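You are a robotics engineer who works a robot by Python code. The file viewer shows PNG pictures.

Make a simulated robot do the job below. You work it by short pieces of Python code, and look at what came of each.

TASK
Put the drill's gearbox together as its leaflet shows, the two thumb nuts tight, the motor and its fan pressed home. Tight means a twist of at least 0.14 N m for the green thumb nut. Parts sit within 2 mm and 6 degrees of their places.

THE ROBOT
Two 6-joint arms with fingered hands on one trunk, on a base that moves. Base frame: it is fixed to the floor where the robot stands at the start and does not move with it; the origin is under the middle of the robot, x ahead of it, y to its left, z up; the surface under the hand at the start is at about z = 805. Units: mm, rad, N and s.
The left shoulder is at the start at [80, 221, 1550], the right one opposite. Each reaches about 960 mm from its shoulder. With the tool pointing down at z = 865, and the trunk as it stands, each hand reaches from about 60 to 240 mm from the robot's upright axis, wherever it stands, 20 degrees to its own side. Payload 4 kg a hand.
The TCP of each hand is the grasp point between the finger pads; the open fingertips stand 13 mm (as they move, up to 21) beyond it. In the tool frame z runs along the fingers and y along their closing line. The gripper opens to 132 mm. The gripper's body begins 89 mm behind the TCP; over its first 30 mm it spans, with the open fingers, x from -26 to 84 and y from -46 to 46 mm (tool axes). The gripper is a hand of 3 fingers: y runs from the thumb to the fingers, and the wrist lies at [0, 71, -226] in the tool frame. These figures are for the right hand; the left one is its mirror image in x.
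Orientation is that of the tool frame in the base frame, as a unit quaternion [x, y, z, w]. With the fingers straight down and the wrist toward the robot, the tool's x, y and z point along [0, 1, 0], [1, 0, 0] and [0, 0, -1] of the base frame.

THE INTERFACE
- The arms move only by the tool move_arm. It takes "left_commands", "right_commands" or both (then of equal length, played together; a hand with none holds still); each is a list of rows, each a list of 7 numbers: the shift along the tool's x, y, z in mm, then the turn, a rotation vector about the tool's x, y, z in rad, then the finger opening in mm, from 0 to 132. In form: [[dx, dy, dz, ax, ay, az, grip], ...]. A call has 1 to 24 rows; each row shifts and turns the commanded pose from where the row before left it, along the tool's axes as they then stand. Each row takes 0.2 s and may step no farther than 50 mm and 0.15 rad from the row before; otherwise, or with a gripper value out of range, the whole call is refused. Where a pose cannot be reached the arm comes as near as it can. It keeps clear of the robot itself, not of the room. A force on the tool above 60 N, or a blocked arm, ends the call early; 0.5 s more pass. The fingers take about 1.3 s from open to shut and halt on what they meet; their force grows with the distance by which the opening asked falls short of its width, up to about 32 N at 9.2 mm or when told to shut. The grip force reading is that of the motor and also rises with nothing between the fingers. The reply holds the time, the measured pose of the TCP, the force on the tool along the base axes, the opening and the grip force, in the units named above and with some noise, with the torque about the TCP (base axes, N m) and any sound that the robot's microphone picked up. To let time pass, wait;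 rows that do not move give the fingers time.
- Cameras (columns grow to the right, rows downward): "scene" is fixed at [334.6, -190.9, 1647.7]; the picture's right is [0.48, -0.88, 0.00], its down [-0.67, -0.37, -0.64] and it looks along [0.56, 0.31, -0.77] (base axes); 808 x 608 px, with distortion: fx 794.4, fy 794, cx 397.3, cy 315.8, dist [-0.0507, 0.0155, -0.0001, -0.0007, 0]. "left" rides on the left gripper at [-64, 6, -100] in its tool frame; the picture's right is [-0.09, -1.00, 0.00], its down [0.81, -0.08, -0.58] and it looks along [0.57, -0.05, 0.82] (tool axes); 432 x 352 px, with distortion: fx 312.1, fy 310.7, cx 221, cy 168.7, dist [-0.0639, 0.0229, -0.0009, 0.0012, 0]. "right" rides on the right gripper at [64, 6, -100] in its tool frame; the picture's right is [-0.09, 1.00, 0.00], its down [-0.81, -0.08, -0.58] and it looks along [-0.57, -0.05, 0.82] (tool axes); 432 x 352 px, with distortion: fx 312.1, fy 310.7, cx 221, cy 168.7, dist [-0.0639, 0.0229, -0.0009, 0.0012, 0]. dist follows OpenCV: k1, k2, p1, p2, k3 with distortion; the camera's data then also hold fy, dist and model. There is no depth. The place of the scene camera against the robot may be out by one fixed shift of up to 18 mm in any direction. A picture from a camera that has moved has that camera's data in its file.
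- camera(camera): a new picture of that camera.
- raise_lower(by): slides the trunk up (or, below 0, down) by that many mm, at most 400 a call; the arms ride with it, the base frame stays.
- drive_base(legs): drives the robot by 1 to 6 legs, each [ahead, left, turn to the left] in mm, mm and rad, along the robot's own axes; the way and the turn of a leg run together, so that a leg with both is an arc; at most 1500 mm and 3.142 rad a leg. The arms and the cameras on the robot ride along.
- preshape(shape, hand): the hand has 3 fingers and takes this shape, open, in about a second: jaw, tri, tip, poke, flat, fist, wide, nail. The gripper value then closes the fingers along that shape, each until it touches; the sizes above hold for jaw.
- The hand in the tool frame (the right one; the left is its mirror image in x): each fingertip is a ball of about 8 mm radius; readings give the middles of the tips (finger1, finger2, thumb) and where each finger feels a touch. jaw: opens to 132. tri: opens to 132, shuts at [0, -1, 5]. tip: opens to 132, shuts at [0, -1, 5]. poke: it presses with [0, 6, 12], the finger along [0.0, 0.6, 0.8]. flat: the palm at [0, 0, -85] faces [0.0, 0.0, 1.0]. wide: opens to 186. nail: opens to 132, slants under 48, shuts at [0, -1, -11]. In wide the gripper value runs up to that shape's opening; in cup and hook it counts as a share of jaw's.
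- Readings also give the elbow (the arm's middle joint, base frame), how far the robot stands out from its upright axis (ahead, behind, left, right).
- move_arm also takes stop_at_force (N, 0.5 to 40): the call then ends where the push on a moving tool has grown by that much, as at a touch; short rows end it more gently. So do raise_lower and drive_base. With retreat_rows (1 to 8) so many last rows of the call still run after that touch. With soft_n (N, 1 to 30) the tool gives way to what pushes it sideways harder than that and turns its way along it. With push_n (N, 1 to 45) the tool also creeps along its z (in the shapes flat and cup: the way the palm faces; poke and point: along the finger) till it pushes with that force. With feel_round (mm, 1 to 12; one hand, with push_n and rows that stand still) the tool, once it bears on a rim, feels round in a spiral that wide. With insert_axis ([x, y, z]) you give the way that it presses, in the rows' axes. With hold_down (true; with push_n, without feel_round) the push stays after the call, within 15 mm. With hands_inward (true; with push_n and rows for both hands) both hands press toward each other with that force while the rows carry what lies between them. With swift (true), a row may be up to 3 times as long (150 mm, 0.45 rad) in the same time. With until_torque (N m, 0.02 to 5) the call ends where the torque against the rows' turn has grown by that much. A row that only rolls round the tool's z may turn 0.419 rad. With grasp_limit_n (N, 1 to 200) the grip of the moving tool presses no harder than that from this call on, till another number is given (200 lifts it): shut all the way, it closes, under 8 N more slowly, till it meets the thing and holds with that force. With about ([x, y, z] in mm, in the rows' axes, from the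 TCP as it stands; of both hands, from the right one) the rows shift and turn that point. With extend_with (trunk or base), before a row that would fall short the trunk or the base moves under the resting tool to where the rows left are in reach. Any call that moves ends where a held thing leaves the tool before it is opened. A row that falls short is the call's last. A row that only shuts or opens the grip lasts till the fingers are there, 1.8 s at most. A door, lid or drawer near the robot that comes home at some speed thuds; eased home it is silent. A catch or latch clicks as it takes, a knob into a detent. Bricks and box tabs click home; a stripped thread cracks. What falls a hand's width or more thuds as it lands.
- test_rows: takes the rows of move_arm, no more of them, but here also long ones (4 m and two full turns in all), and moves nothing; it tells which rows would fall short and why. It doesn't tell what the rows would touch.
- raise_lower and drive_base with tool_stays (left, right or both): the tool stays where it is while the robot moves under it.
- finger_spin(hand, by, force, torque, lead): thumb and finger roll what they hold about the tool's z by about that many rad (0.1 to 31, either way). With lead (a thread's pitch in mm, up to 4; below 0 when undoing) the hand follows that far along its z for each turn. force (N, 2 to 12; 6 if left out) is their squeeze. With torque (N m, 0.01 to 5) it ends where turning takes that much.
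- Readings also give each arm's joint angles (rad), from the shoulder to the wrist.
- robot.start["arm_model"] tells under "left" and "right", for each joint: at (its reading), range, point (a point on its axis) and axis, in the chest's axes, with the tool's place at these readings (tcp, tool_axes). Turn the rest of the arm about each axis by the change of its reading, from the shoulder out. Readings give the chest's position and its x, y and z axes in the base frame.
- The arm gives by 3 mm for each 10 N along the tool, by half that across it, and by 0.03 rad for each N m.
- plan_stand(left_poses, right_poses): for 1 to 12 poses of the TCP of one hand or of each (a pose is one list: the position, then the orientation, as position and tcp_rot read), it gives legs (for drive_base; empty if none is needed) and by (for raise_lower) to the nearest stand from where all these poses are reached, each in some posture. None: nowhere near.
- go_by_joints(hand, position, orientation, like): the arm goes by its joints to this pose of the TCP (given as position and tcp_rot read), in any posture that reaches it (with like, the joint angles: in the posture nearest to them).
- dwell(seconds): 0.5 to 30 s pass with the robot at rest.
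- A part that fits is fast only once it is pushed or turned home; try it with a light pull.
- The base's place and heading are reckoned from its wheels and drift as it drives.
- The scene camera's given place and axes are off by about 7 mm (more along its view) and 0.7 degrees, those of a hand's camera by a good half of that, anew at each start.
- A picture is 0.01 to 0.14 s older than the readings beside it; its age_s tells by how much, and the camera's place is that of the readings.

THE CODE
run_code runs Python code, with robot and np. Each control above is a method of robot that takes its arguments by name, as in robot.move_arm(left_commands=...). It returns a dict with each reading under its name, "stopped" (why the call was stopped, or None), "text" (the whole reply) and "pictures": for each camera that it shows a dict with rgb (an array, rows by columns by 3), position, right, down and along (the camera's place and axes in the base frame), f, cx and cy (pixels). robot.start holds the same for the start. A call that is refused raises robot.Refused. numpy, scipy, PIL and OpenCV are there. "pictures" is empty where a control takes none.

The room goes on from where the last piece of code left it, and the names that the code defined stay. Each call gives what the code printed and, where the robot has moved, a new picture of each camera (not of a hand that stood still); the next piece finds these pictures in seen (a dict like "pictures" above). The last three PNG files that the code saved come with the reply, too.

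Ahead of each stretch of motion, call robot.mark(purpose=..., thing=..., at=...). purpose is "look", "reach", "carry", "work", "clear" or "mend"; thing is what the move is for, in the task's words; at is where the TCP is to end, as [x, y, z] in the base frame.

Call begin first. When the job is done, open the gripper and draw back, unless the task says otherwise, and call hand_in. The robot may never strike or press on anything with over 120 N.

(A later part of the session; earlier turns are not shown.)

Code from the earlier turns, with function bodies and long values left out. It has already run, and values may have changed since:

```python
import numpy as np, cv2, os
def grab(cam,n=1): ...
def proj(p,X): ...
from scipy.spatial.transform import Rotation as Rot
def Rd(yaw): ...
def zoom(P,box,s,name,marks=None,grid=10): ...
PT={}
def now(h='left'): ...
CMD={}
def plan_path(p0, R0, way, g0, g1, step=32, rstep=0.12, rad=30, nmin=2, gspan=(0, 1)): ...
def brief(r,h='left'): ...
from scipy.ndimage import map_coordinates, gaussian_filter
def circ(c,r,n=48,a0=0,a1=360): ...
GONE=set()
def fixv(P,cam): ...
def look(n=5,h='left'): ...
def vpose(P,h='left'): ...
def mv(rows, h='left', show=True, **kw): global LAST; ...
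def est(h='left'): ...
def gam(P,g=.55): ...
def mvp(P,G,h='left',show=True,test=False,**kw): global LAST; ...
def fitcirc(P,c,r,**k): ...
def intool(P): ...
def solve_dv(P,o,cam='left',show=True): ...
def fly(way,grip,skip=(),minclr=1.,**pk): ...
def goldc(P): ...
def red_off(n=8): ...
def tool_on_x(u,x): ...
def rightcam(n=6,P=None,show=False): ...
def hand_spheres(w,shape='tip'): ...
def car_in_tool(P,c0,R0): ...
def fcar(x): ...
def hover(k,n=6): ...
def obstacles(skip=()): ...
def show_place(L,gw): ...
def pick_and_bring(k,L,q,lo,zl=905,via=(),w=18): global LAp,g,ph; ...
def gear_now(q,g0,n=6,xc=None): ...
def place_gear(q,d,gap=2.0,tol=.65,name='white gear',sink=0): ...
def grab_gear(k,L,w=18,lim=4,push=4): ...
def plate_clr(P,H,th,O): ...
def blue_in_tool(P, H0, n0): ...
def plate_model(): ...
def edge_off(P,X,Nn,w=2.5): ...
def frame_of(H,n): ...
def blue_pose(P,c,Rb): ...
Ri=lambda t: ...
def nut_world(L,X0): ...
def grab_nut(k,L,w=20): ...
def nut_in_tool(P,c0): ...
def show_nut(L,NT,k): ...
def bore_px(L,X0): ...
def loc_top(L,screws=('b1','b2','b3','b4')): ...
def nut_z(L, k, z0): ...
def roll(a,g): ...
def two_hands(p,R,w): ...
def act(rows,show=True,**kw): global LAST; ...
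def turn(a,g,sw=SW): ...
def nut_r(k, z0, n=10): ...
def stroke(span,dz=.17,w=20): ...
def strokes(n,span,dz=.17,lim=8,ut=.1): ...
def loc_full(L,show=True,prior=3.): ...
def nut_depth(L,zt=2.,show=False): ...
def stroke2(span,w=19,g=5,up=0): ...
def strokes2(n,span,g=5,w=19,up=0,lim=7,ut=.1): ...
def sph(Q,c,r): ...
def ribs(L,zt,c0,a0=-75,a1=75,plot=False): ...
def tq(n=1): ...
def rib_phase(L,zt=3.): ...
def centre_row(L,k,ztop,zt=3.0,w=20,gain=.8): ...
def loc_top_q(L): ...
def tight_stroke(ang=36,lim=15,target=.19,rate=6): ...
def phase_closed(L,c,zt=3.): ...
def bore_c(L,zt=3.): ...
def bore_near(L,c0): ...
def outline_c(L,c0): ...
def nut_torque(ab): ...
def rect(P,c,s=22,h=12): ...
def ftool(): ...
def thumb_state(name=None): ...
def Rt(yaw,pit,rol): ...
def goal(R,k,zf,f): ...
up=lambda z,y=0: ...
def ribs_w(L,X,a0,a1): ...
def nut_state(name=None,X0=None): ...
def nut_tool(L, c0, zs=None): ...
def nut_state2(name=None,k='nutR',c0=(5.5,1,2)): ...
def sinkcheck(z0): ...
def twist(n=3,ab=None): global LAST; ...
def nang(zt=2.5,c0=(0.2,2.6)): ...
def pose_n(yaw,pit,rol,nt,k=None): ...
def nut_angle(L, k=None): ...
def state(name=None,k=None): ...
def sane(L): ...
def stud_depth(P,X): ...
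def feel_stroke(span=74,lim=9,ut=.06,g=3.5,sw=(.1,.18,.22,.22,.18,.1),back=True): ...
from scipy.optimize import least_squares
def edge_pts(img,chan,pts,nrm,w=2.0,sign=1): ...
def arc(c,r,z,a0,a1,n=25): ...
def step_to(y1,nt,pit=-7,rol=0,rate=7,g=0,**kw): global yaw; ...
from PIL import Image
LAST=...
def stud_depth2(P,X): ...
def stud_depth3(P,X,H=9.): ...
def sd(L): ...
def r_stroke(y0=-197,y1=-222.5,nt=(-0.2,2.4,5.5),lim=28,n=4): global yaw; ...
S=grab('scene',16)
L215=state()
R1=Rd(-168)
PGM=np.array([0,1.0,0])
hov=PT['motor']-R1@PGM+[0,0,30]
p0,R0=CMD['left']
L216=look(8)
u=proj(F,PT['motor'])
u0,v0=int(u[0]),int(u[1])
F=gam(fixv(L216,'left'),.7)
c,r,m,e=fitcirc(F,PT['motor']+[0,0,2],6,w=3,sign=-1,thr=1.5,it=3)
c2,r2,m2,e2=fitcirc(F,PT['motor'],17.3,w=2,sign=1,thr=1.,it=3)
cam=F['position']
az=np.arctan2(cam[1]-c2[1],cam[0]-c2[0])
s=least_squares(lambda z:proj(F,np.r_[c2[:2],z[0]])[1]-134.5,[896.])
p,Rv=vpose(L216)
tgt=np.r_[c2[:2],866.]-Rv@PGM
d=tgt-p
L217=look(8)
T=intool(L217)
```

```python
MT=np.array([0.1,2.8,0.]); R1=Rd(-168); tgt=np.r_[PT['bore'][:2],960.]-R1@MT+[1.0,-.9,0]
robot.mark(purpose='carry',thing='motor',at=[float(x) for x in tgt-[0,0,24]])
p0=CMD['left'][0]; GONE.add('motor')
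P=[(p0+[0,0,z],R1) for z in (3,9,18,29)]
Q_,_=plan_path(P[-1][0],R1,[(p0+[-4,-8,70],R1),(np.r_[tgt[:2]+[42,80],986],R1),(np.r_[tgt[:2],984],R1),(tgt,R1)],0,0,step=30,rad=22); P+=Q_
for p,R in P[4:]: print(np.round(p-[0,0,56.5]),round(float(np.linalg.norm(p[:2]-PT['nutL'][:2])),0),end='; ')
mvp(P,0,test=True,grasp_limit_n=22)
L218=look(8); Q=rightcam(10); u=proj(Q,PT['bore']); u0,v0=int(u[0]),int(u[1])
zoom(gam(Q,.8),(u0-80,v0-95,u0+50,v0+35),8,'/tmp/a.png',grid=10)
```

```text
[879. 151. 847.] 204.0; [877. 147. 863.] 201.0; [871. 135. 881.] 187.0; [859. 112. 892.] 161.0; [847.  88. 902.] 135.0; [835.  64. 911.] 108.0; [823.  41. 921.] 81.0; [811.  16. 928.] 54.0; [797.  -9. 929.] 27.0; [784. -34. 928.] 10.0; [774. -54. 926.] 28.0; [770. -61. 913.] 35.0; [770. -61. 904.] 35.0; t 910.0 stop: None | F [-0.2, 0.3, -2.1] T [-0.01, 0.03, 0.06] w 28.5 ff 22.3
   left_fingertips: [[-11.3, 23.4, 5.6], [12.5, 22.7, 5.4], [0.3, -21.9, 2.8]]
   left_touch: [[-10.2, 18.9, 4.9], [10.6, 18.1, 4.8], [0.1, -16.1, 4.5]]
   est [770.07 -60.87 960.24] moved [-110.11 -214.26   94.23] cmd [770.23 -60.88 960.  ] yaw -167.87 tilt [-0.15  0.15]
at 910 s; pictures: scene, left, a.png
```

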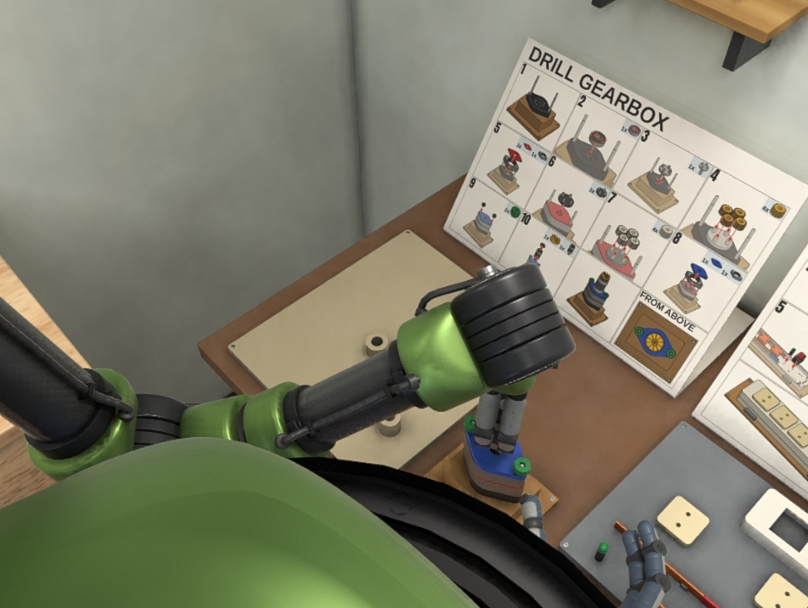

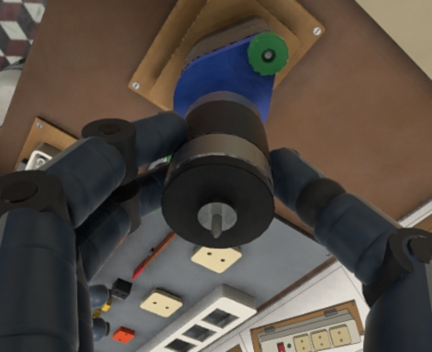

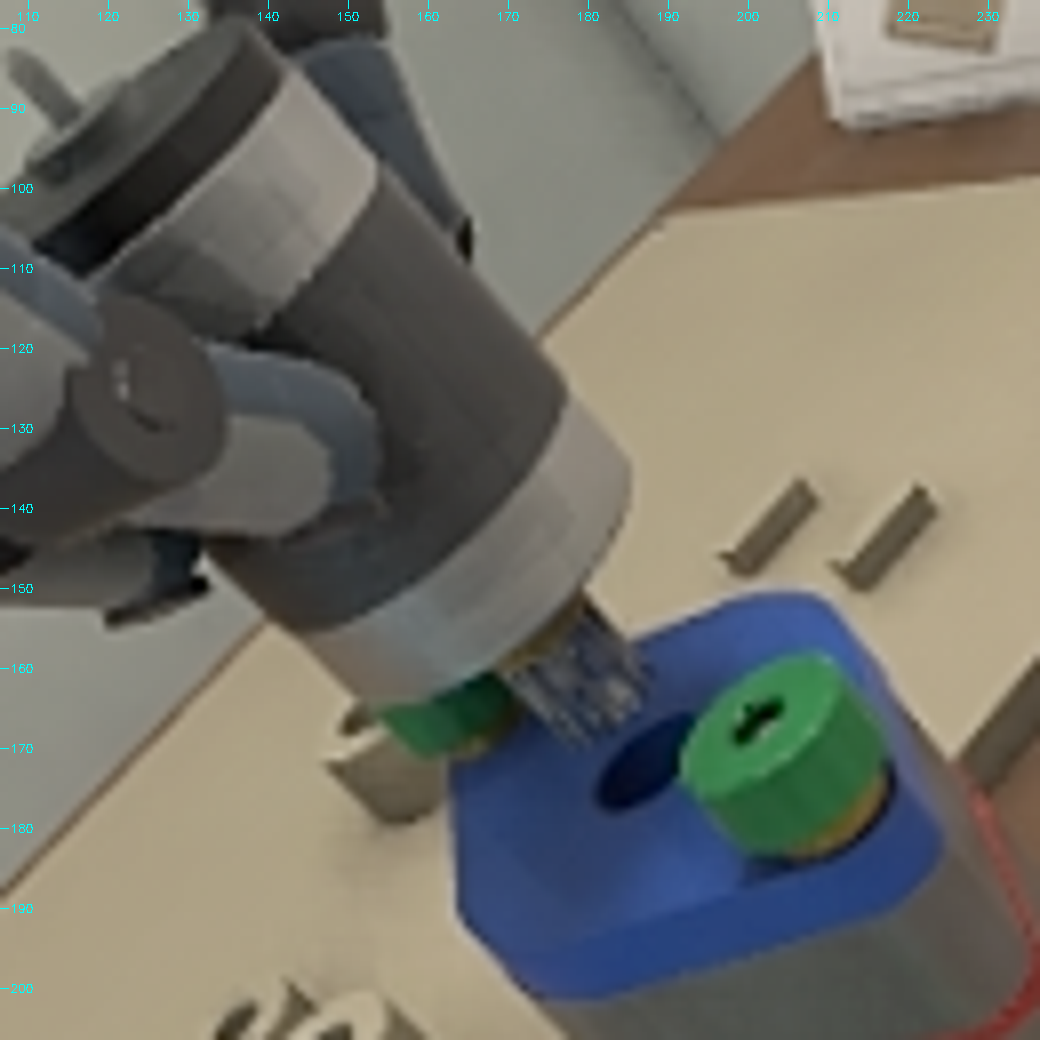

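```python
def loc_L(L):
    o={}
    for it in range(2):
        G=gam(fixv(L,'left'),.7); o={}
        for b in ('b1','b2','b3','b4'):
            uu=proj(G,PT[b])
            if not(8<uu[0]<424 and 8<uu[1]<344): continue
            c,r,m,e=fitcirc(G,PT[b],2.85,w=3,sign=-1,thr=1.5,it=3)
            if len(e)>=44 and m<.1 and abs(r-2.85)<.2: o[b]=tuple(proj(G,c))
        uu=proj(G,PT['sLt'])
        if 8<uu[0]<424 and 8<uu[1]<344:
            c,r,m,e=fitcirc(G,PT['sLt'],1.5,w=3,sign=-1,thr=1.5,it=3)
            if len(e)>=44 and m<.1 and abs(r-1.5)<.25: o['sLt']=tuple(proj(G,c))
        if o: solve_dv(L,o,show=it==1)
    return o
loc_L(L218); p,Rv=vpose(L218); F=fixv(L218,'left')
def ring(c,ax,s,r,a0=-180,a1=180,n=48,cam=None):
    ax=ax/np.linalg.norm(ax); e1=(cam-c)-ax*((cam-c)@ax); e1/=np.linalg.norm(e1); e2=np.cross(ax,e1); a=np.radians(np.linspace(a0,a1,n))
    return c+ax*s+r*(np.cos(a)[:,None]*e1+np.sin(a)[:,None]*e2)
def motor_marks(P,c,ax):
    cam=P['position']; return [proj(P,ring(c,ax,s,r,a0,a1,n,cam)) for s,r,a0,a1,n in ((0,17.3,-180,180,48),(2.2,6,-180,180,24),(-4.8,17.6,-85,85,25),(-17,17.6,-85,85,25),(-46,17.6,-85,85,25),(-56,17.5,-85,85,25),(-64,7,-85,85,12),(-74,6,-90,90,12))]
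c0=p+Rv@np.array([0.06,3.3,-22.]); ax0=-Rv[:,2]
zoom(gam(F,.7),(140,70,300,260),5,'/tmp/a.png',grid=10,marks=motor_marks(F,c0,ax0))
Q=rightcam(16); zoom(gam(Q,.8),(100,70,230,200),8,'/tmp/b.png',grid=10,marks=motor_marks(Q,c0,ax0)+[proj(Q,circ(PT['bore']+[0,0,.7],7.1,32)),proj(Q,circ(PT['nutR']+[0,0,.6],8.7,32))])
```

```text
loc ['b2', 'b4', 'sLt'] dv-prior [-1.52  0.13 -0.03] [-0.    0.05 -0.02] res 0.11 tcp [768.56 -60.74 960.21]
at 910 s; pictures: a.png, b.png
```

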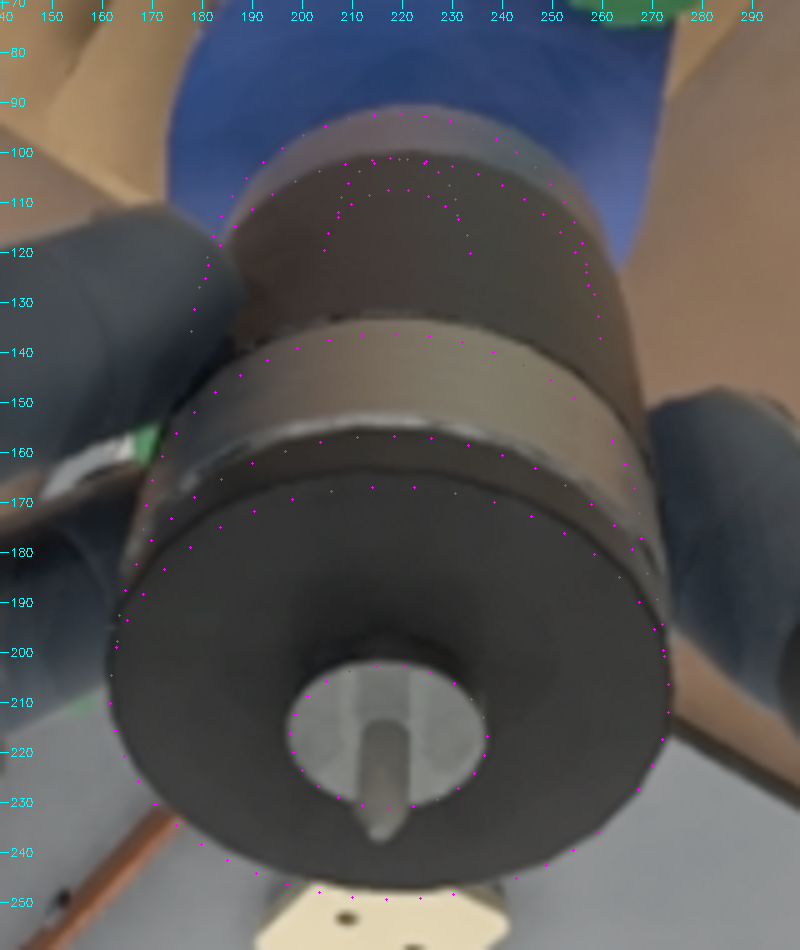

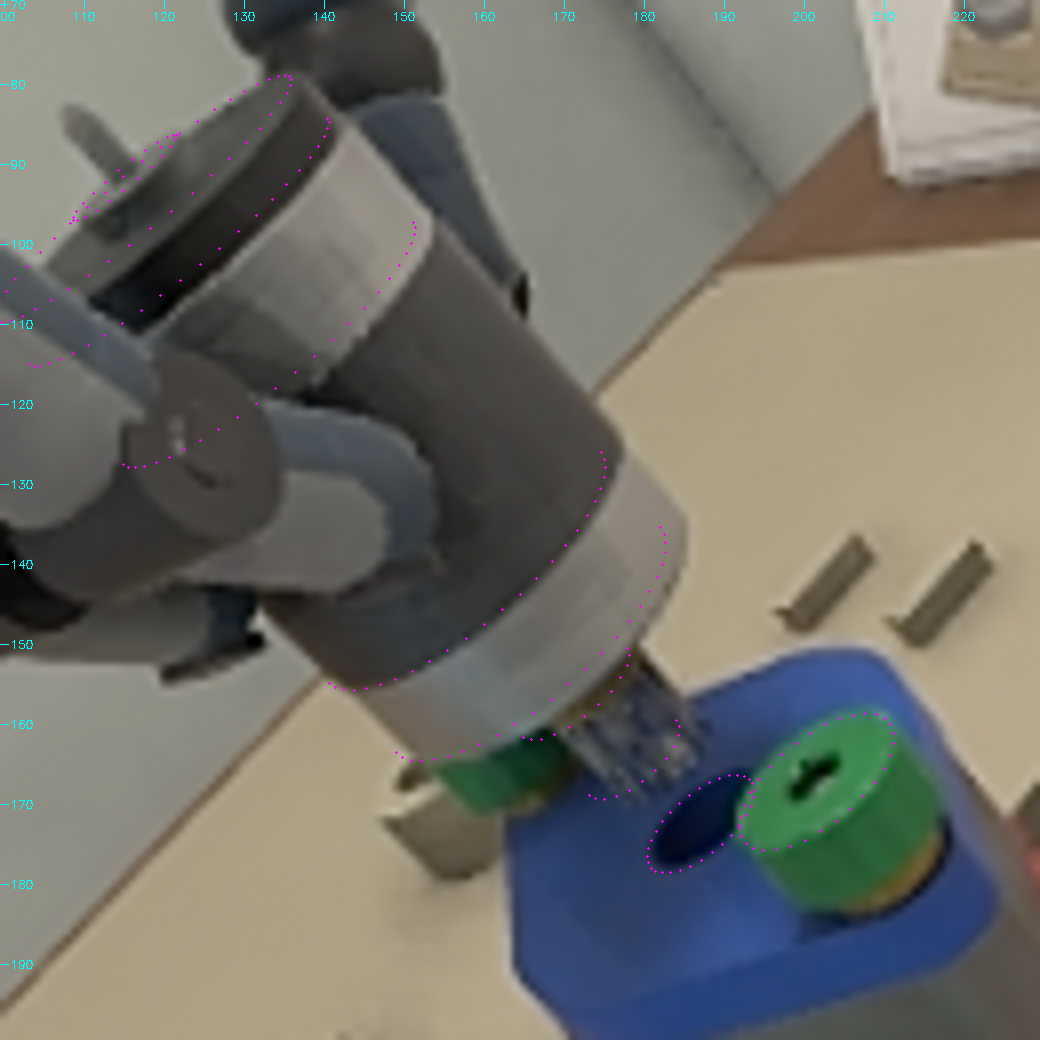

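```python
def edges(P,uv,nrm,w,sign):
    g=gaussian_filter(P['rgb'].astype(float),(.5,.5,0)); s=np.arange(-w,w+.01,.1); out=[]
    for p_,n in zip(uv,nrm):
        v=np.array([map_coordinates(g[...,k],[p_[1]+s*n[1],p_[0]+s*n[0]],order=1) for k in range(3)]); d=np.gradient(gaussian_filter(v,(0,4)),axis=1)
        sc=np.linalg.norm(d,axis=0) if sign==0 else d.sum(0)*sign; i=np.argmax(sc); out.append(s[i] if 0<i<len(s)-1 and sc[i]>.15 else np.nan)
    return np.array(out)
def motor_curves(q,F,Q):
    c=q[:3]; ax=np.array([q[3],q[4],1.]); rt,rb,rd,s1,s2,s3,sb=q[5:12]; out=[]
    def arc_(P,s,r,a0,a1,n,dr,ds,sign): out.append((P,ring(c,ax,s,r,a0,a1,n,P['position']),ring(c,ax,s+ds,r+dr,a0,a1,n,P['position']),sign))
    arc_(F,0,rt,105,255,25,.3,0,0); arc_(F,sb,6.,-180,170,24,.3,0,0); arc_(F,s1,rd,-40,40,15,0,-.3,-1); arc_(F,s2,rd,-55,55,20,0,-.3,1); arc_(F,s3,rb,-55,55,20,0,-.3,0)
    if Q is not None:
        arc_(Q,s1,rd,0,65,12,0,-.3,-1); arc_(Q,s2,rd,-60,60,20,0,-.3,1); arc_(Q,s3,rb,-55,65,20,0,-.3,0)
        for a,ss in ((86,np.linspace(-30,-44,8)),(-86,np.linspace(-36,-44,6))):
            out.append((Q,np.array([ring(c,ax,s,rd,a,a,1,Q['position'])[0] for s in ss]),np.array([ring(c,ax,s,rd+.3,a,a,1,Q['position'])[0] for s in ss]),1))
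    return out
def fit_motor(q0,F,Q,sig,ws=(4,2.5,1.5,1.5)):
    q=q0.copy()
    for w in ws:
        obs=[]
        for P,X,X2,sg in motor_curves(q,F,Q):
            uv=proj(P,X); t=np.gradient(uv,axis=0); n=np.c_[t[:,1],-t[:,0]]; n/=np.linalg.norm(n,axis=1)[:,None]; n*=np.sign(((proj(P,X2)-uv)*n).sum(1))[:,None]
            e=edges(P,uv,n,w,sg); obs.append((uv+np.nan_to_num(e)[:,None]*n,n,np.isfinite(e)))
        def f(x): return np.r_[np.concatenate([((proj(P,X)-o)*n).sum(1)[m] for (P,X,_,_),(o,n,m) in zip(motor_curves(x,F,Q),obs)])/.25,(x-q0)/sig]
        s=least_squares(f,q,loss='soft_l1',f_scale=1.); q=s.x
    print('mad px %.2f'%(np.median(np.abs(s.fun[:-len(q)]))*.25),[int(m.sum()) for _,_,m in obs]); return q
sg=np.array([3,3,3,.05,.05,.5,.5,.5,2,2,2,1.])
# side camera: line it up on the bore
for zb in (896.6,):
    cb,rb_,mb,eb=fitcirc(gam(Q,.7),PT['bore']+[0,0,.7],7.1,w=2,sign=1,thr=1.,it=3); print('bore in side view',cb,rb_,mb,len(eb))
qm=fit_motor(np.r_[c0,0,0,17.5,17.5,17.7,-17,-46,-56,2.5],F,Q,sg); print(np.round(qm,3))
axm=np.array([qm[3],qm[4],1.]); tip=qm[:3]-axm*75; print('tilt deg',np.degrees(qm[3:5]),'tip',tip,'body bottom',qm[:3]+axm*qm[10],'tool',Rv.T@(qm[:3]-p),Rv.T@(tip-p))
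mk=lambda P:[proj(P,X) for PP,X,_,_ in motor_curves(qm,F,Q) if PP is P]
zoom(gam(F,.7),(140,70,300,260),5,'/tmp/a.png',grid=10,marks=mk(F))
zoom(gam(Q,.8),(135,115,215,190),13,'/tmp/b.png',grid=10,marks=mk(Q)+[proj(Q,circ(cb,7.1,32)),proj(Q,ring(qm[:3],axm,-75,6,-90,90,16,Q['position'])),proj(Q,ring(qm[:3],axm,-64,7,-90,90,16,Q['position']))])
```

```text
bore in side view [767.15 -60.9  896.6 ] 6.903031968520638 0.14275239136367324 48
mad px 0.13 [25, 23, 15, 20, 20, 12, 20, 20, 8, 6]
[765.49 -62.08 980.73  -0.03  -0.01  17.8   18.38  18.87 -16.25 -44.39 -55.88   2.9 ]
tilt deg [-1.64 -0.7 ] tip [767.63 -61.16 905.73] body bottom [767.09 -61.4  924.85] tool [  0.6    3.34 -20.51] [ 0.41  0.84 54.49]
at 910 s; pictures: a.png, b.png
```

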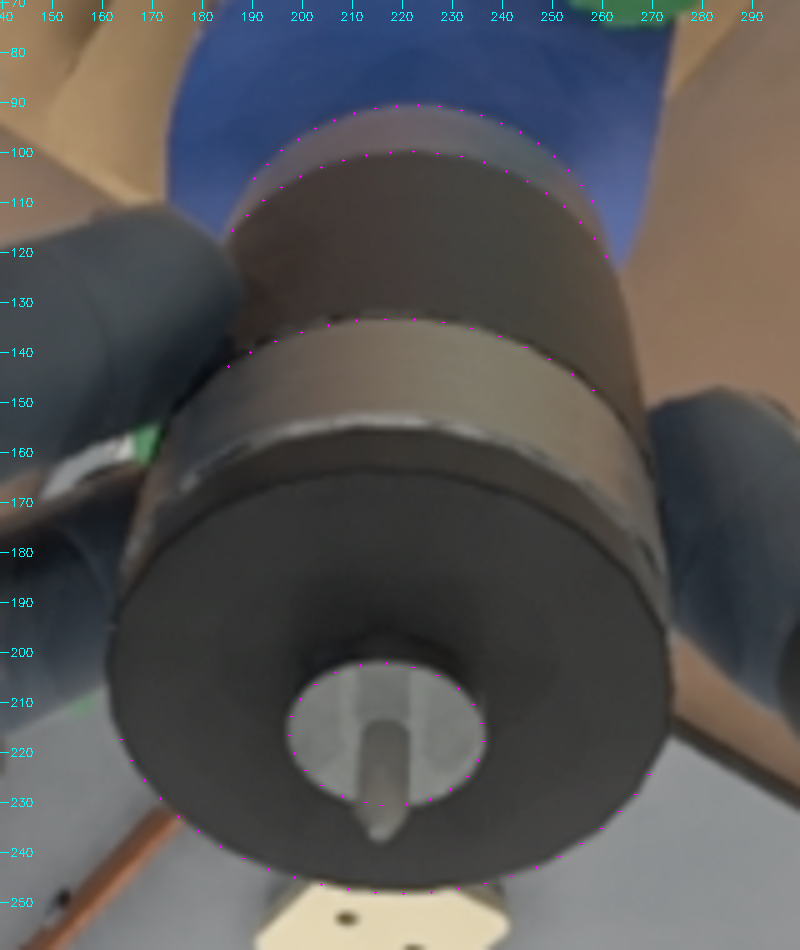

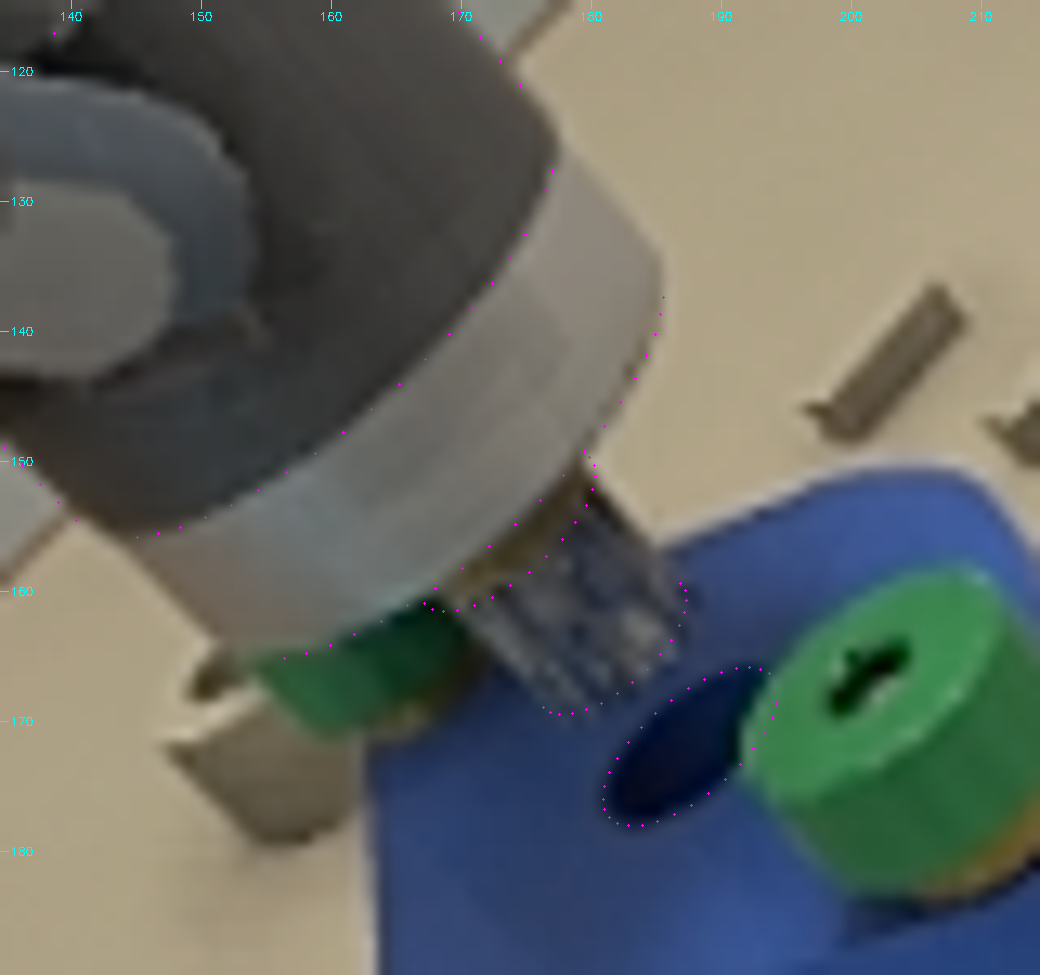

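```python
p0,R0=CMD['left']; axn=axm/np.linalg.norm(axm); rv=np.cross(axn,[0,0,1.])*.95; tipc=p0+(tip-p); sh=np.array([766.75,-60.9,0])-tip*[1,1,0]; print(np.degrees(rv),sh)
def tp(a,dz):
    Rr=Rot.from_rotvec(rv*a).as_matrix(); return (tipc+sh*a+Rr@(p0-tipc)+[0,0,dz],Rr@R0)
mvp([tp(.5,-1.5),tp(1,-4),tp(1,-6.5)],0,show=False)
L219=look(8); loc_L(L219); F=fixv(L219,'left'); Q=rightcam(12); p,Rv=vpose(L219); q0=qm.copy(); q0[:3]=qm[:3]+(p-vpose(L218)[0])+[.6,.2,0]; q0[3:5]=0
sg2=np.array([3,3,3,.05,.05]+[.03]*7); qm2=fit_motor(q0,F,Q,sg2); ax2=np.array([qm2[3],qm2[4],1.]); tip2=qm2[:3]-ax2*75; print('tilt',np.degrees(qm2[3:5]),'tip',tip2,LAST['left_contact_force'])
zoom(gam(Q,.8),(135,115,215,190),13,'/tmp/b.png',grid=10,marks=[proj(Q,circ(cb,7.1,32)),proj(Q,ring(qm2[:3],ax2,-75,6,-90,90,16,Q['position'])),proj(Q,ring(qm2[:3],ax2,-64,7,-90,90,16,Q['position']))])
```

```text
[-0.66  1.55  0.  ] [-0.88  0.26  0.  ]
loc ['b2', 'b4', 'sLt'] dv-prior [-0.93  0.24  0.69] [ 0.02  0.04 -0.02] res 0.23 tcp [770.22 -60.71 954.83]
mad px 0.11 [25, 24, 15, 20, 20, 12, 20, 20, 8, 6]
tilt [-0.21  0.19] tip [767.91 -61.7  900.78] [-0.2, 0.5, -2.4]
at 911 s; pictures: scene, left, b.png
```

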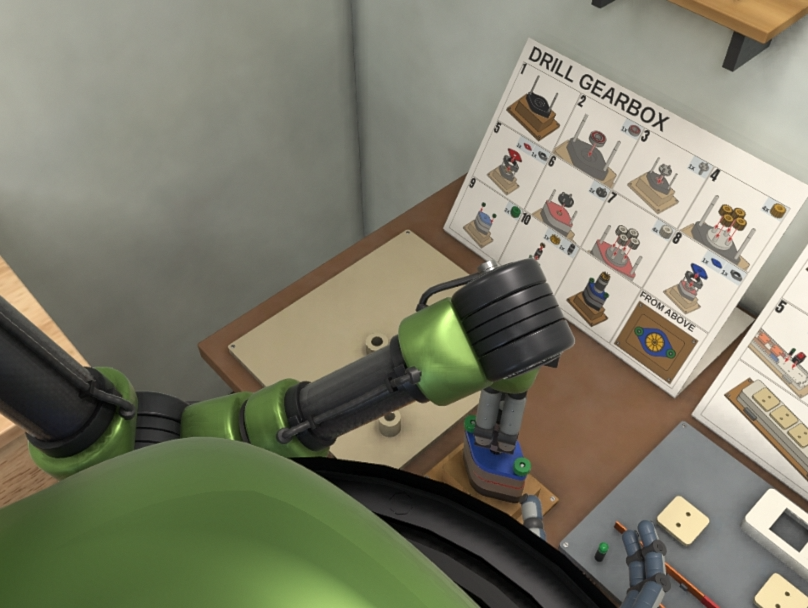

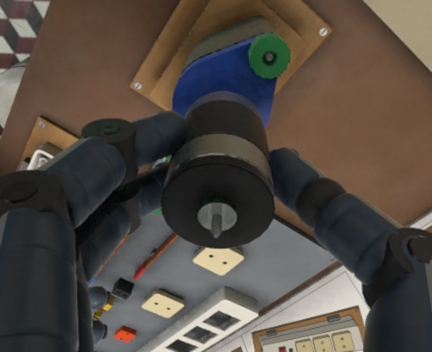

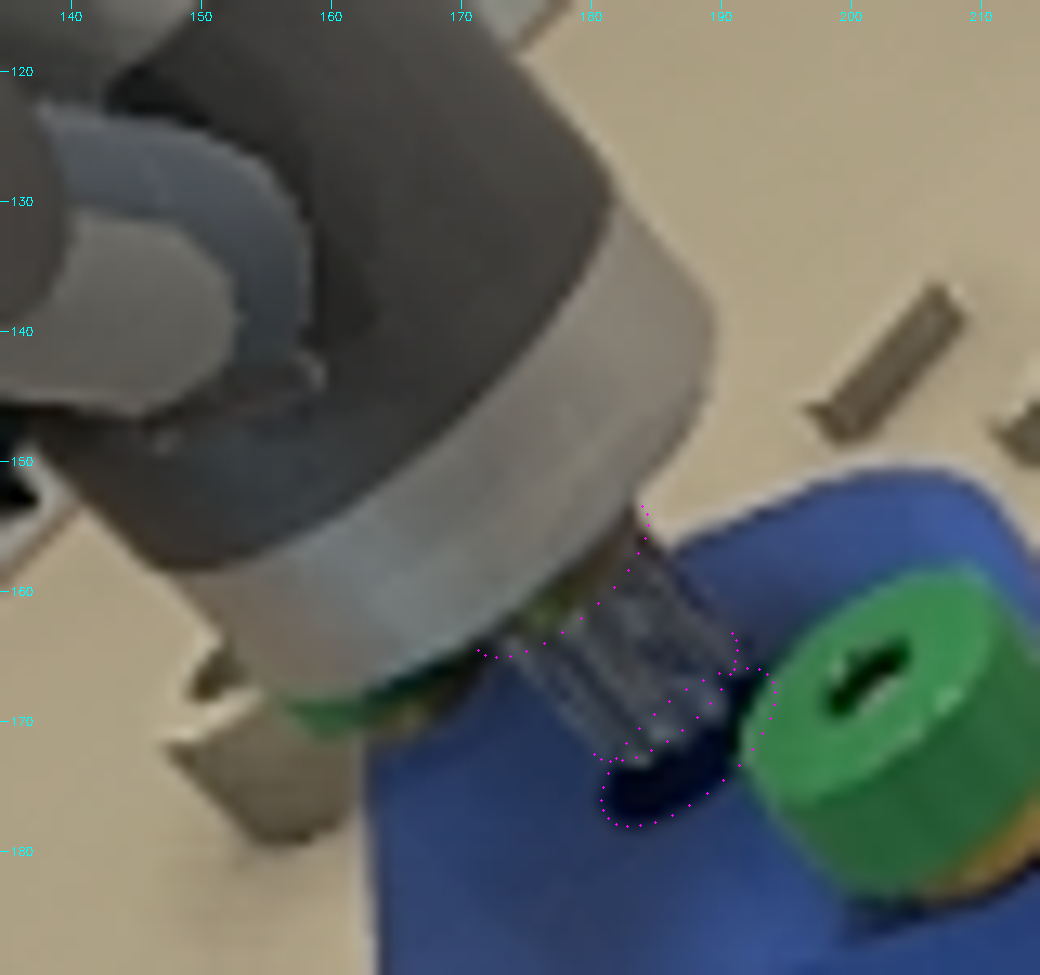

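```python
L=look(6); S=grab('scene',4); Qr=rightcam(6,show=True)
o=loc_L(L); print(o)
F=fixv(L,'left')
Image.fromarray(cv2.resize(gam(F,.7)['rgb'],None,fx=2.5,fy=2.5,interpolation=cv2.INTER_CUBIC)).save('a.png')
Image.fromarray(cv2.resize(gam(Qr,.7)['rgb'],None,fx=2.5,fy=2.5,interpolation=cv2.INTER_CUBIC)).save('b.png')
Image.fromarray(S['rgb']).save('c.png')
print(qm2, sg2)
print({k:np.round(v,1).tolist() for k,v in PT.items()})
```

```text
[[-1.0800000429153442, 0.30000001192092896], [-0.9800000190734863, 0.10000000149011612], [-1.1399999856948853, 0.6200000047683716], [-1.0299999713897705, 0.07999999821186066]]
loc ['b2', 'b4', 'sLt'] dv-prior [-0.93  0.24  0.7 ] [ 0.02  0.04 -0.02] res 0.23 tcp [770.22 -60.7  954.85]
{'b2': (np.float64(322.8584573607014), np.float64(31.59326823788055)), 'b4': (np.float64(137.5748903513799), np.float64(85.44684693475082)), 'sLt': (np.float64(268.96979852783727), np.float64(56.811158113138546))}
[767.64 -61.45 975.78  -0.     0.    17.68  18.36  18.84 -16.22 -44.38 -55.86   2.89] [3.   3.   3.   0.05 0.05 0.03 0.03 0.03 0.03 0.03 0.03 0.03]
{'b1': [743.7, 9.1, 807.4], 'b2': [826.8, -19.8, 807.4], 'b3': [788.5, -131.6, 807.4], 'b4': [705.3, -103.0, 807.3], 'bear': [963.8, 161.0, 817.0], 'blue': [827.8, 240.9, 816.9], 'blueF': [861.4, 227.7, 816.9], 'blueN': [793.9, 253.9, 816.9], 'fan': [983.7, 13.4, 819.6], 'g1': [1012.4, 195.5, 818.9], 'g2': [921.5, 143.9, 818.8], 'g3': [820.6, 191.9, 818.8], 'g4': [849.3, 114.1, 818.9], 'matA': [793.4, 324.9, 809.5], 'matB': [1093.8, 222.2, 809.5], 'matC': [1004.2, -41.1, 809.5], 'matD': [703.5, 62.0, 809.5], 'mtip': [878.4, 151.2, 896.3], 'nutA': [1054.7, 194.9, 821.4], 'nutB': [832.2, 49.9, 821.5], 'rAF': [978.1, 213.5, 827.0], 'rAN': [910.6, 238.6, 827.0], 'rBL': [1026.8, 136.2, 827.0], 'rBR': [1003.6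, 68.0, 827.0], 'red': [925.5, 64.5, 819.1], 'redL': [937.0, 98.8, 819.1], 'redR': [913.4, 30.5, 819.1], 'sLb': [777.8, -27.4, 896.1], 'sLt': [777.8, -27.4, 907.4], 'sRb': [754.8, -95.5, 850.8], 'sRt': [754.8, -95.5, 907.4], 'w1': [1039.9, 161.6, 818.8], 'w2': [961.8, 120.5, 818.9], 'w3': [782.5, 201.0, 818.8], 'w4': [851.2, 80.7, 818.8], 'silver': [781.9, 79.3, 856.6], 'dark': [803.1, 140.9, 834.0], 'bear0': [963.1, 160.9, 820.0], 'pock': [766.2, -61.3, 850.8], 'dpE': [815.9, 136.5, 834.0], 'dpN': [807.5, 153.7, 834.0], 'dpS': [798.8, 128.1, 834.0], 'dpW': [790.3, 145.3, 834.0], 'spE': [794.8, 74.9, 856.6], 'spN': [786.3, 92.2, 856.6], 'spS': [777.6, 66.4, 856.7], 'spW': [769.2, 83.8, 856.7], 'pinN': [770.0, -48.8, 885.4], 'pinW': [753.3, -58.1, 885.4], 'pinE': [779.3, -65.5, 885.4], 'pinS': [762.6, -74.8, 885.4], 'gx': [988.4, -206.4, 810.6], '_m0': [809.7, -28.8, 830.0], '_m1': [819.2, -272.2, 816.0], '_m2': [837.2, -279.5, 816.0], '_m3': [786.4, -397.9, 816.0], '_m5': [641.2, -291.9, 822.0], '_m7': [755.3, -292.5, 812.0], '_m4': [770.8, -41.6, 884.0], 'bore': [766.5, -60.7, 895.9], 'nutR': [754.8, -95.0, 908.7], 'nutL': [777.8, -27.1, 908.7], 'motor': [878.4, 151.2, 888.0]}
at 911 s; pictures: a.png, b.png, c.png
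```

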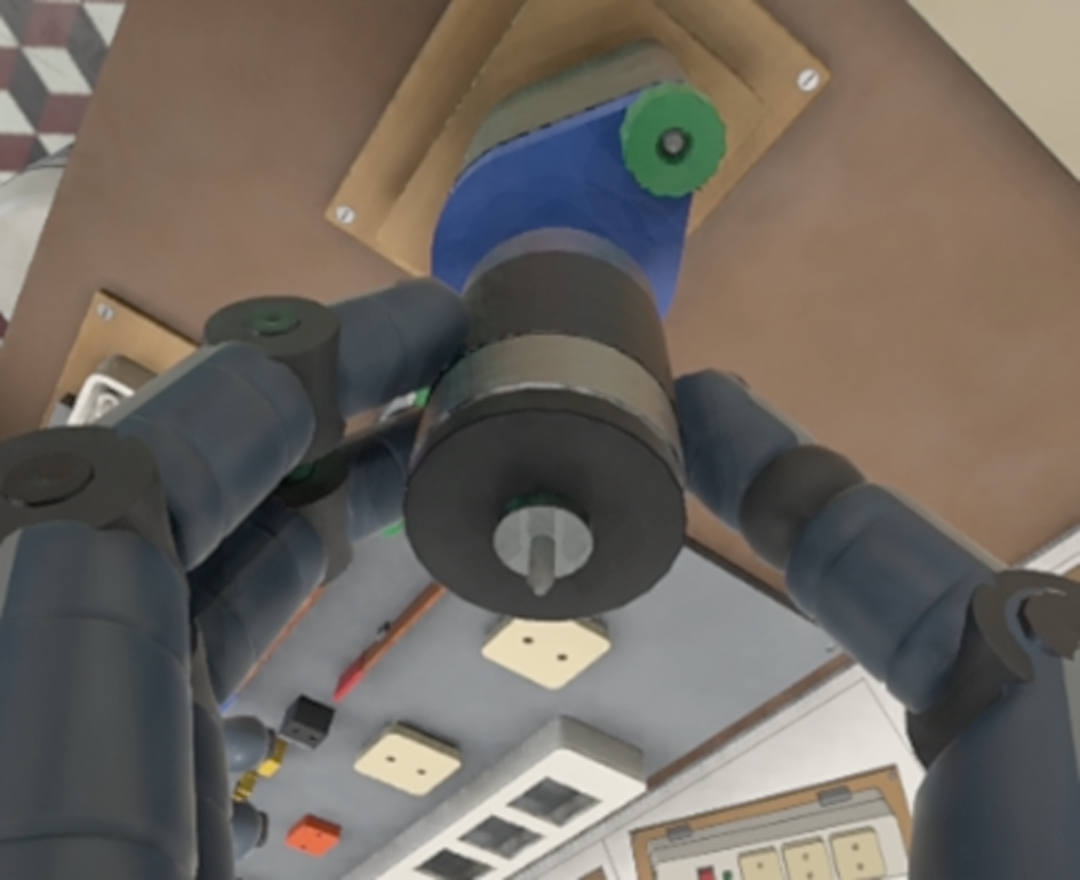

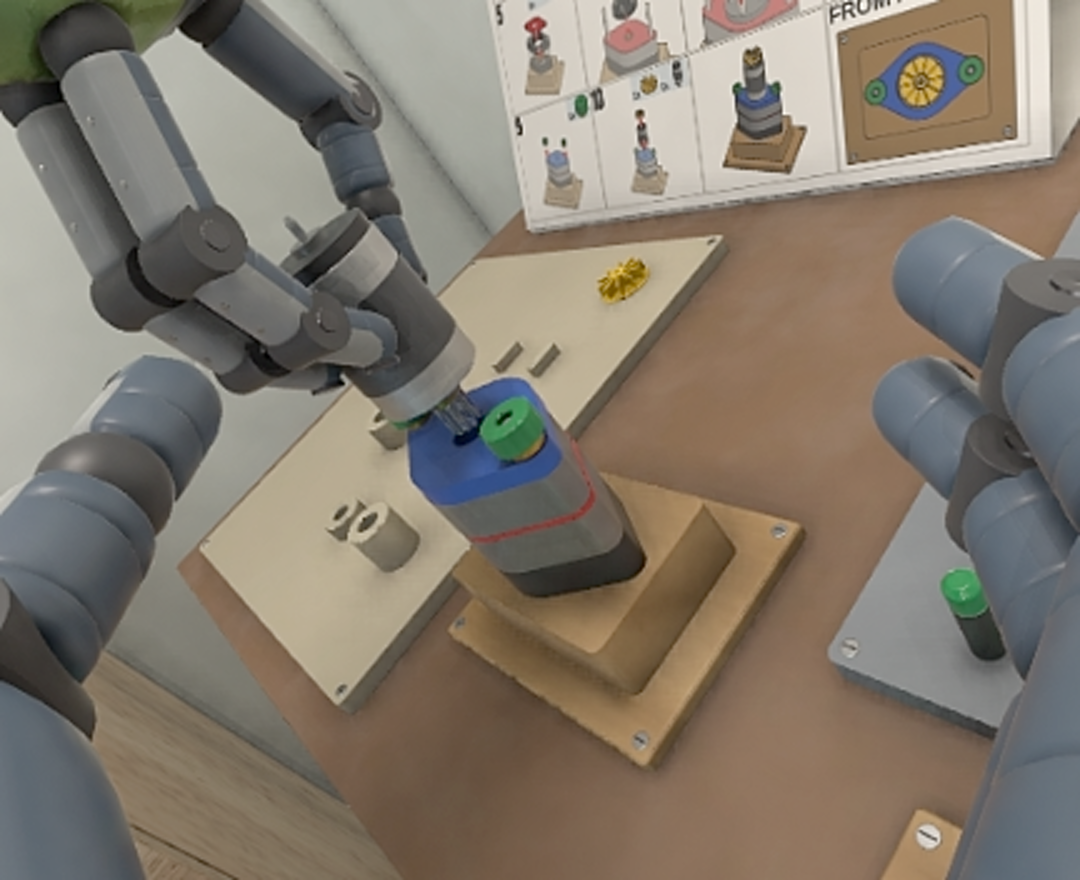

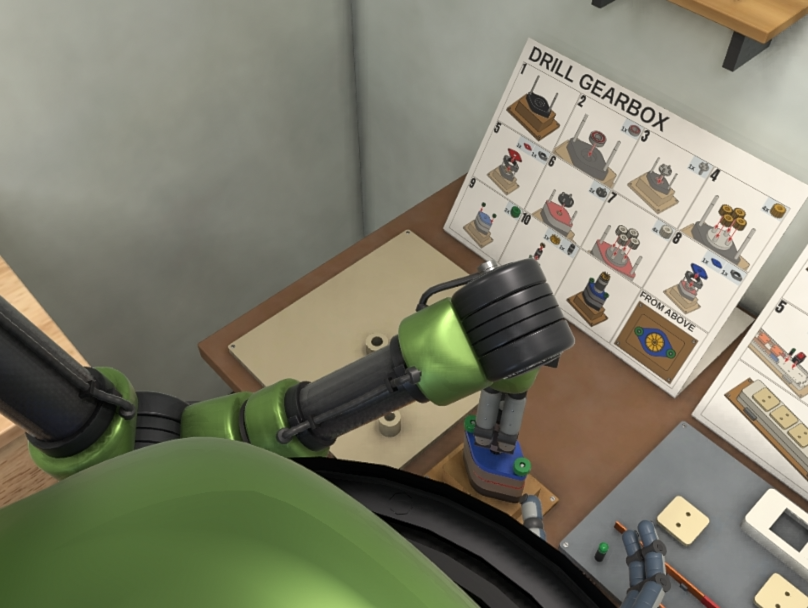

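```python
robot.mark(purpose='carry',thing='motor',at=[769.3,-60.1,932])
rows=[((-0.9,0.6,-1.),0)]+[((0,0,-1.5),0)]*4+[((0,0,-2.),0)]*9
r=mv(rows,stop_at_force=3)
def see(n=6):
    global L,F,Qr,qm3
    L=look(n); Qr=rightcam(n); o=loc_L(L); F=fixv(L,'left')
    Image.fromarray(cv2.resize(gam(F,.7)['rgb'],None,fx=2,fy=2,interpolation=cv2.INTER_CUBIC)).save('a.png')
    zoom(gam(Qr,.7),(90,60,270,230),5,'b.png',grid=0)
see()
t,R=vpose(L); q0=qm2.copy(); q0[:3]+=t-np.array([770.22,-60.7,954.85])
qm3=fit_motor(q0,F,Qr,sg2); print(qm3, 'body bottom z',qm3[2]+qm3[10])
```

```text
t 913.9 stop: stopped in row 12 (left hand): the force on the tool changed by as much as was asked; the commanded pose now lies on the row's line, as far along as the tool got | F [-0.5, -1.5, -3.1] T [-0.03, 0.04, 0.0] w 28.5 ff 22.2
   left_fingertips: [[-11.6, 22.3, 5.1], [12.5, 22.7, 5.4], [-0.1, -22.4, 4.1]]
   left_touch: [[-9.7, 18.2, 4.4], [10.2, 17.9, 5.4], [0.0, -15.7, 3.7]]
   stopped in row 12 (left hand): the force on the tool changed by as much as was asked; the commanded pose now lies on the row's line, as far along as the tool got
   est [769.83 -59.88 937.22] moved [ -1.32   1.07 -16.92] cmd [769.83 -59.88 937.22] yaw -167.85
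loc ['b2', 'b4', 'sLt'] dv-prior [-0.62 -0.3   0.11] [ 0.02  0.03 -0.02] res 0.16 tcp [769.21 -60.18 937.33]
mad px 0.10 [25, 24, 15, 20, 20, 12, 20, 20, 8, 6]
[767.3  -61.07 957.93   0.01   0.01  17.71  18.37  18.85 -16.23 -44.4  -55.86   2.93] body bottom z 902.0747194434617
at 914 s; pictures: scene, left, a.png, b.png
```

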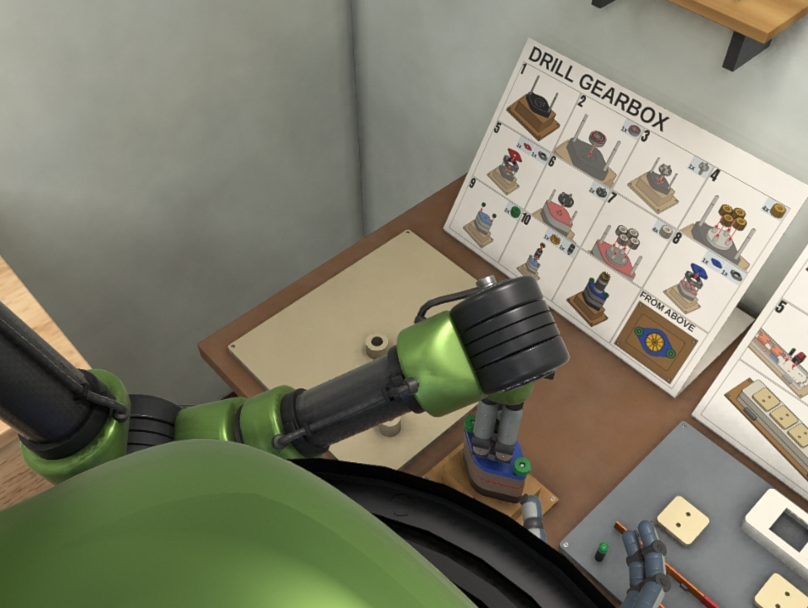

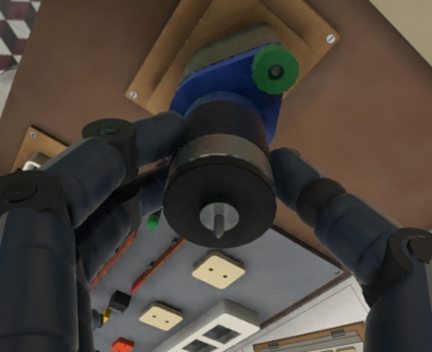

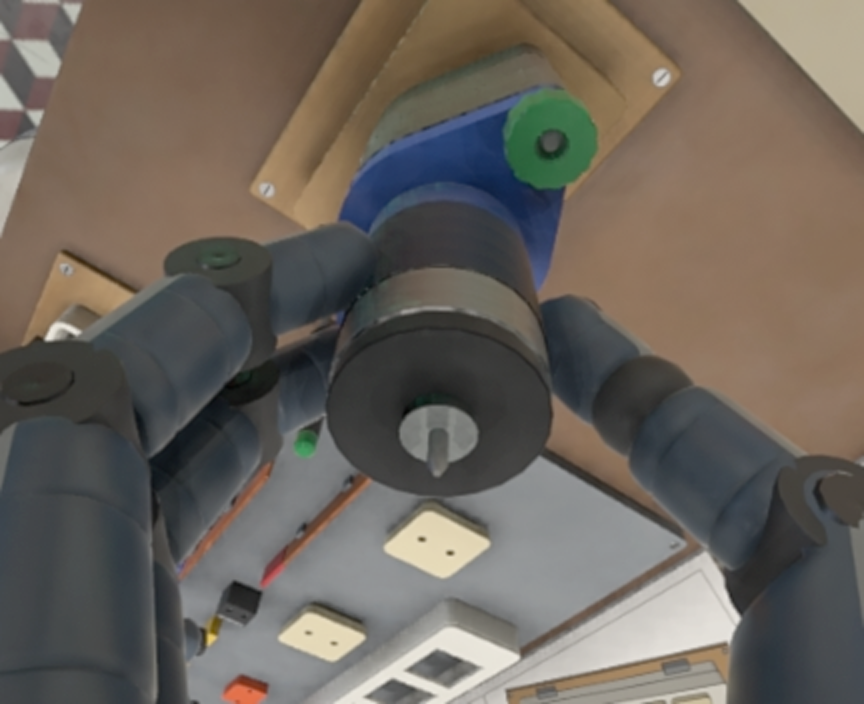

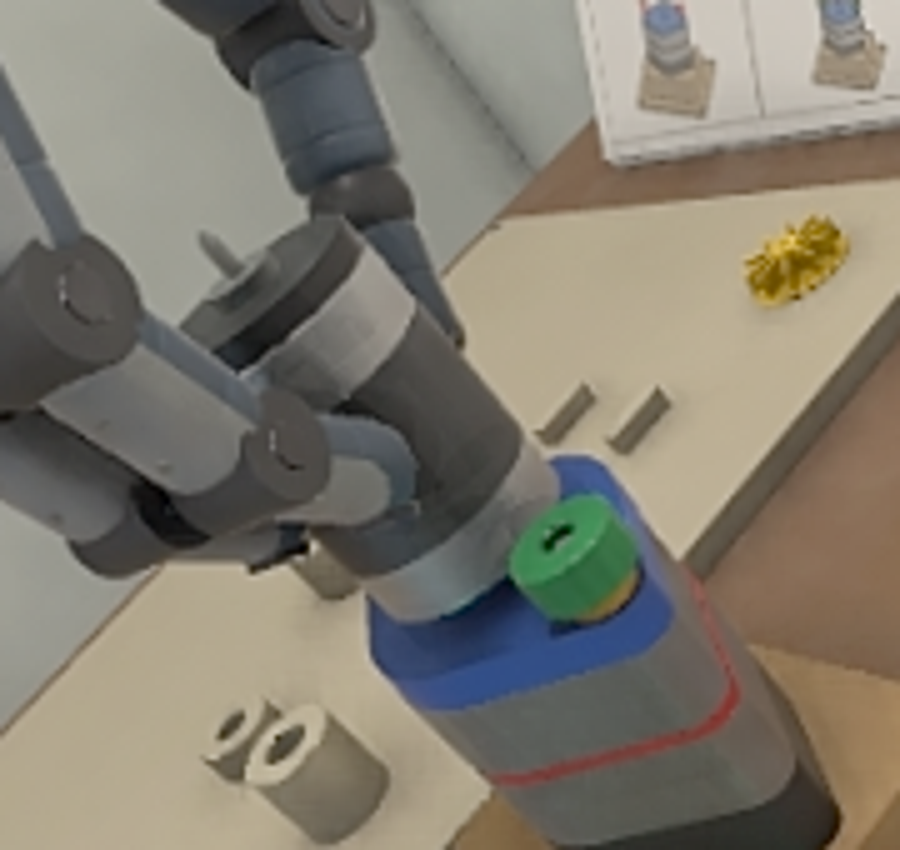

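```python
robot.mark(purpose='work',thing='motor',at=[769.3,-60.1,931])
r=act([roll(0,0)]*4+[roll(-2,0)]*2+[roll(2,0)]*2+[roll(0,0)]*4,push_n=8)
see()
t,R=vpose(L); q0=qm2.copy(); q0[:3]+=t-np.array([770.22,-60.7,954.85])
qm3=fit_motor(q0,F,Qr,sg2); print(qm3, 'body bottom z',qm3[2]+qm3[10])
```

```text
t 916.5 stop: None | F [-4.6, -0.1, 5.6] T [-0.02, 0.02, 0.09] w 29.3 ff 22.4
   left_mean force: [-4.32, -0.65, 6.0]
   left_fingertips: [[-11.9, 22.9, 5.2], [12.5, 22.7, 5.4], [0.3, -21.0, 3.4]]
   left_touch: [[-9.0, 17.8, 4.8], [9.6, 17.8, 4.6], [0.3, -16.0, 4.7]]
   heard: snap
   est [769.52 -60.52 932.83] yaw -167.8 tilt [-1.62 -0.43]
loc ['b2', 'b4', 'sLt'] dv-prior [-0.64 -0.12  0.02] [-0.02  0.04 -0.  ] res 0.11 tcp [768.88 -60.65 932.85]
mad px 0.19 [25, 24, 15, 20, 20, 12, 20, 20, 8, 6]
[766.3  -62.1  953.84   0.    -0.01  17.89  18.38  18.86 -16.28 -44.39 -55.86   2.93] body bottom z 897.9828106269581
at 917 s; pictures: scene, left, a.png, b.png
```

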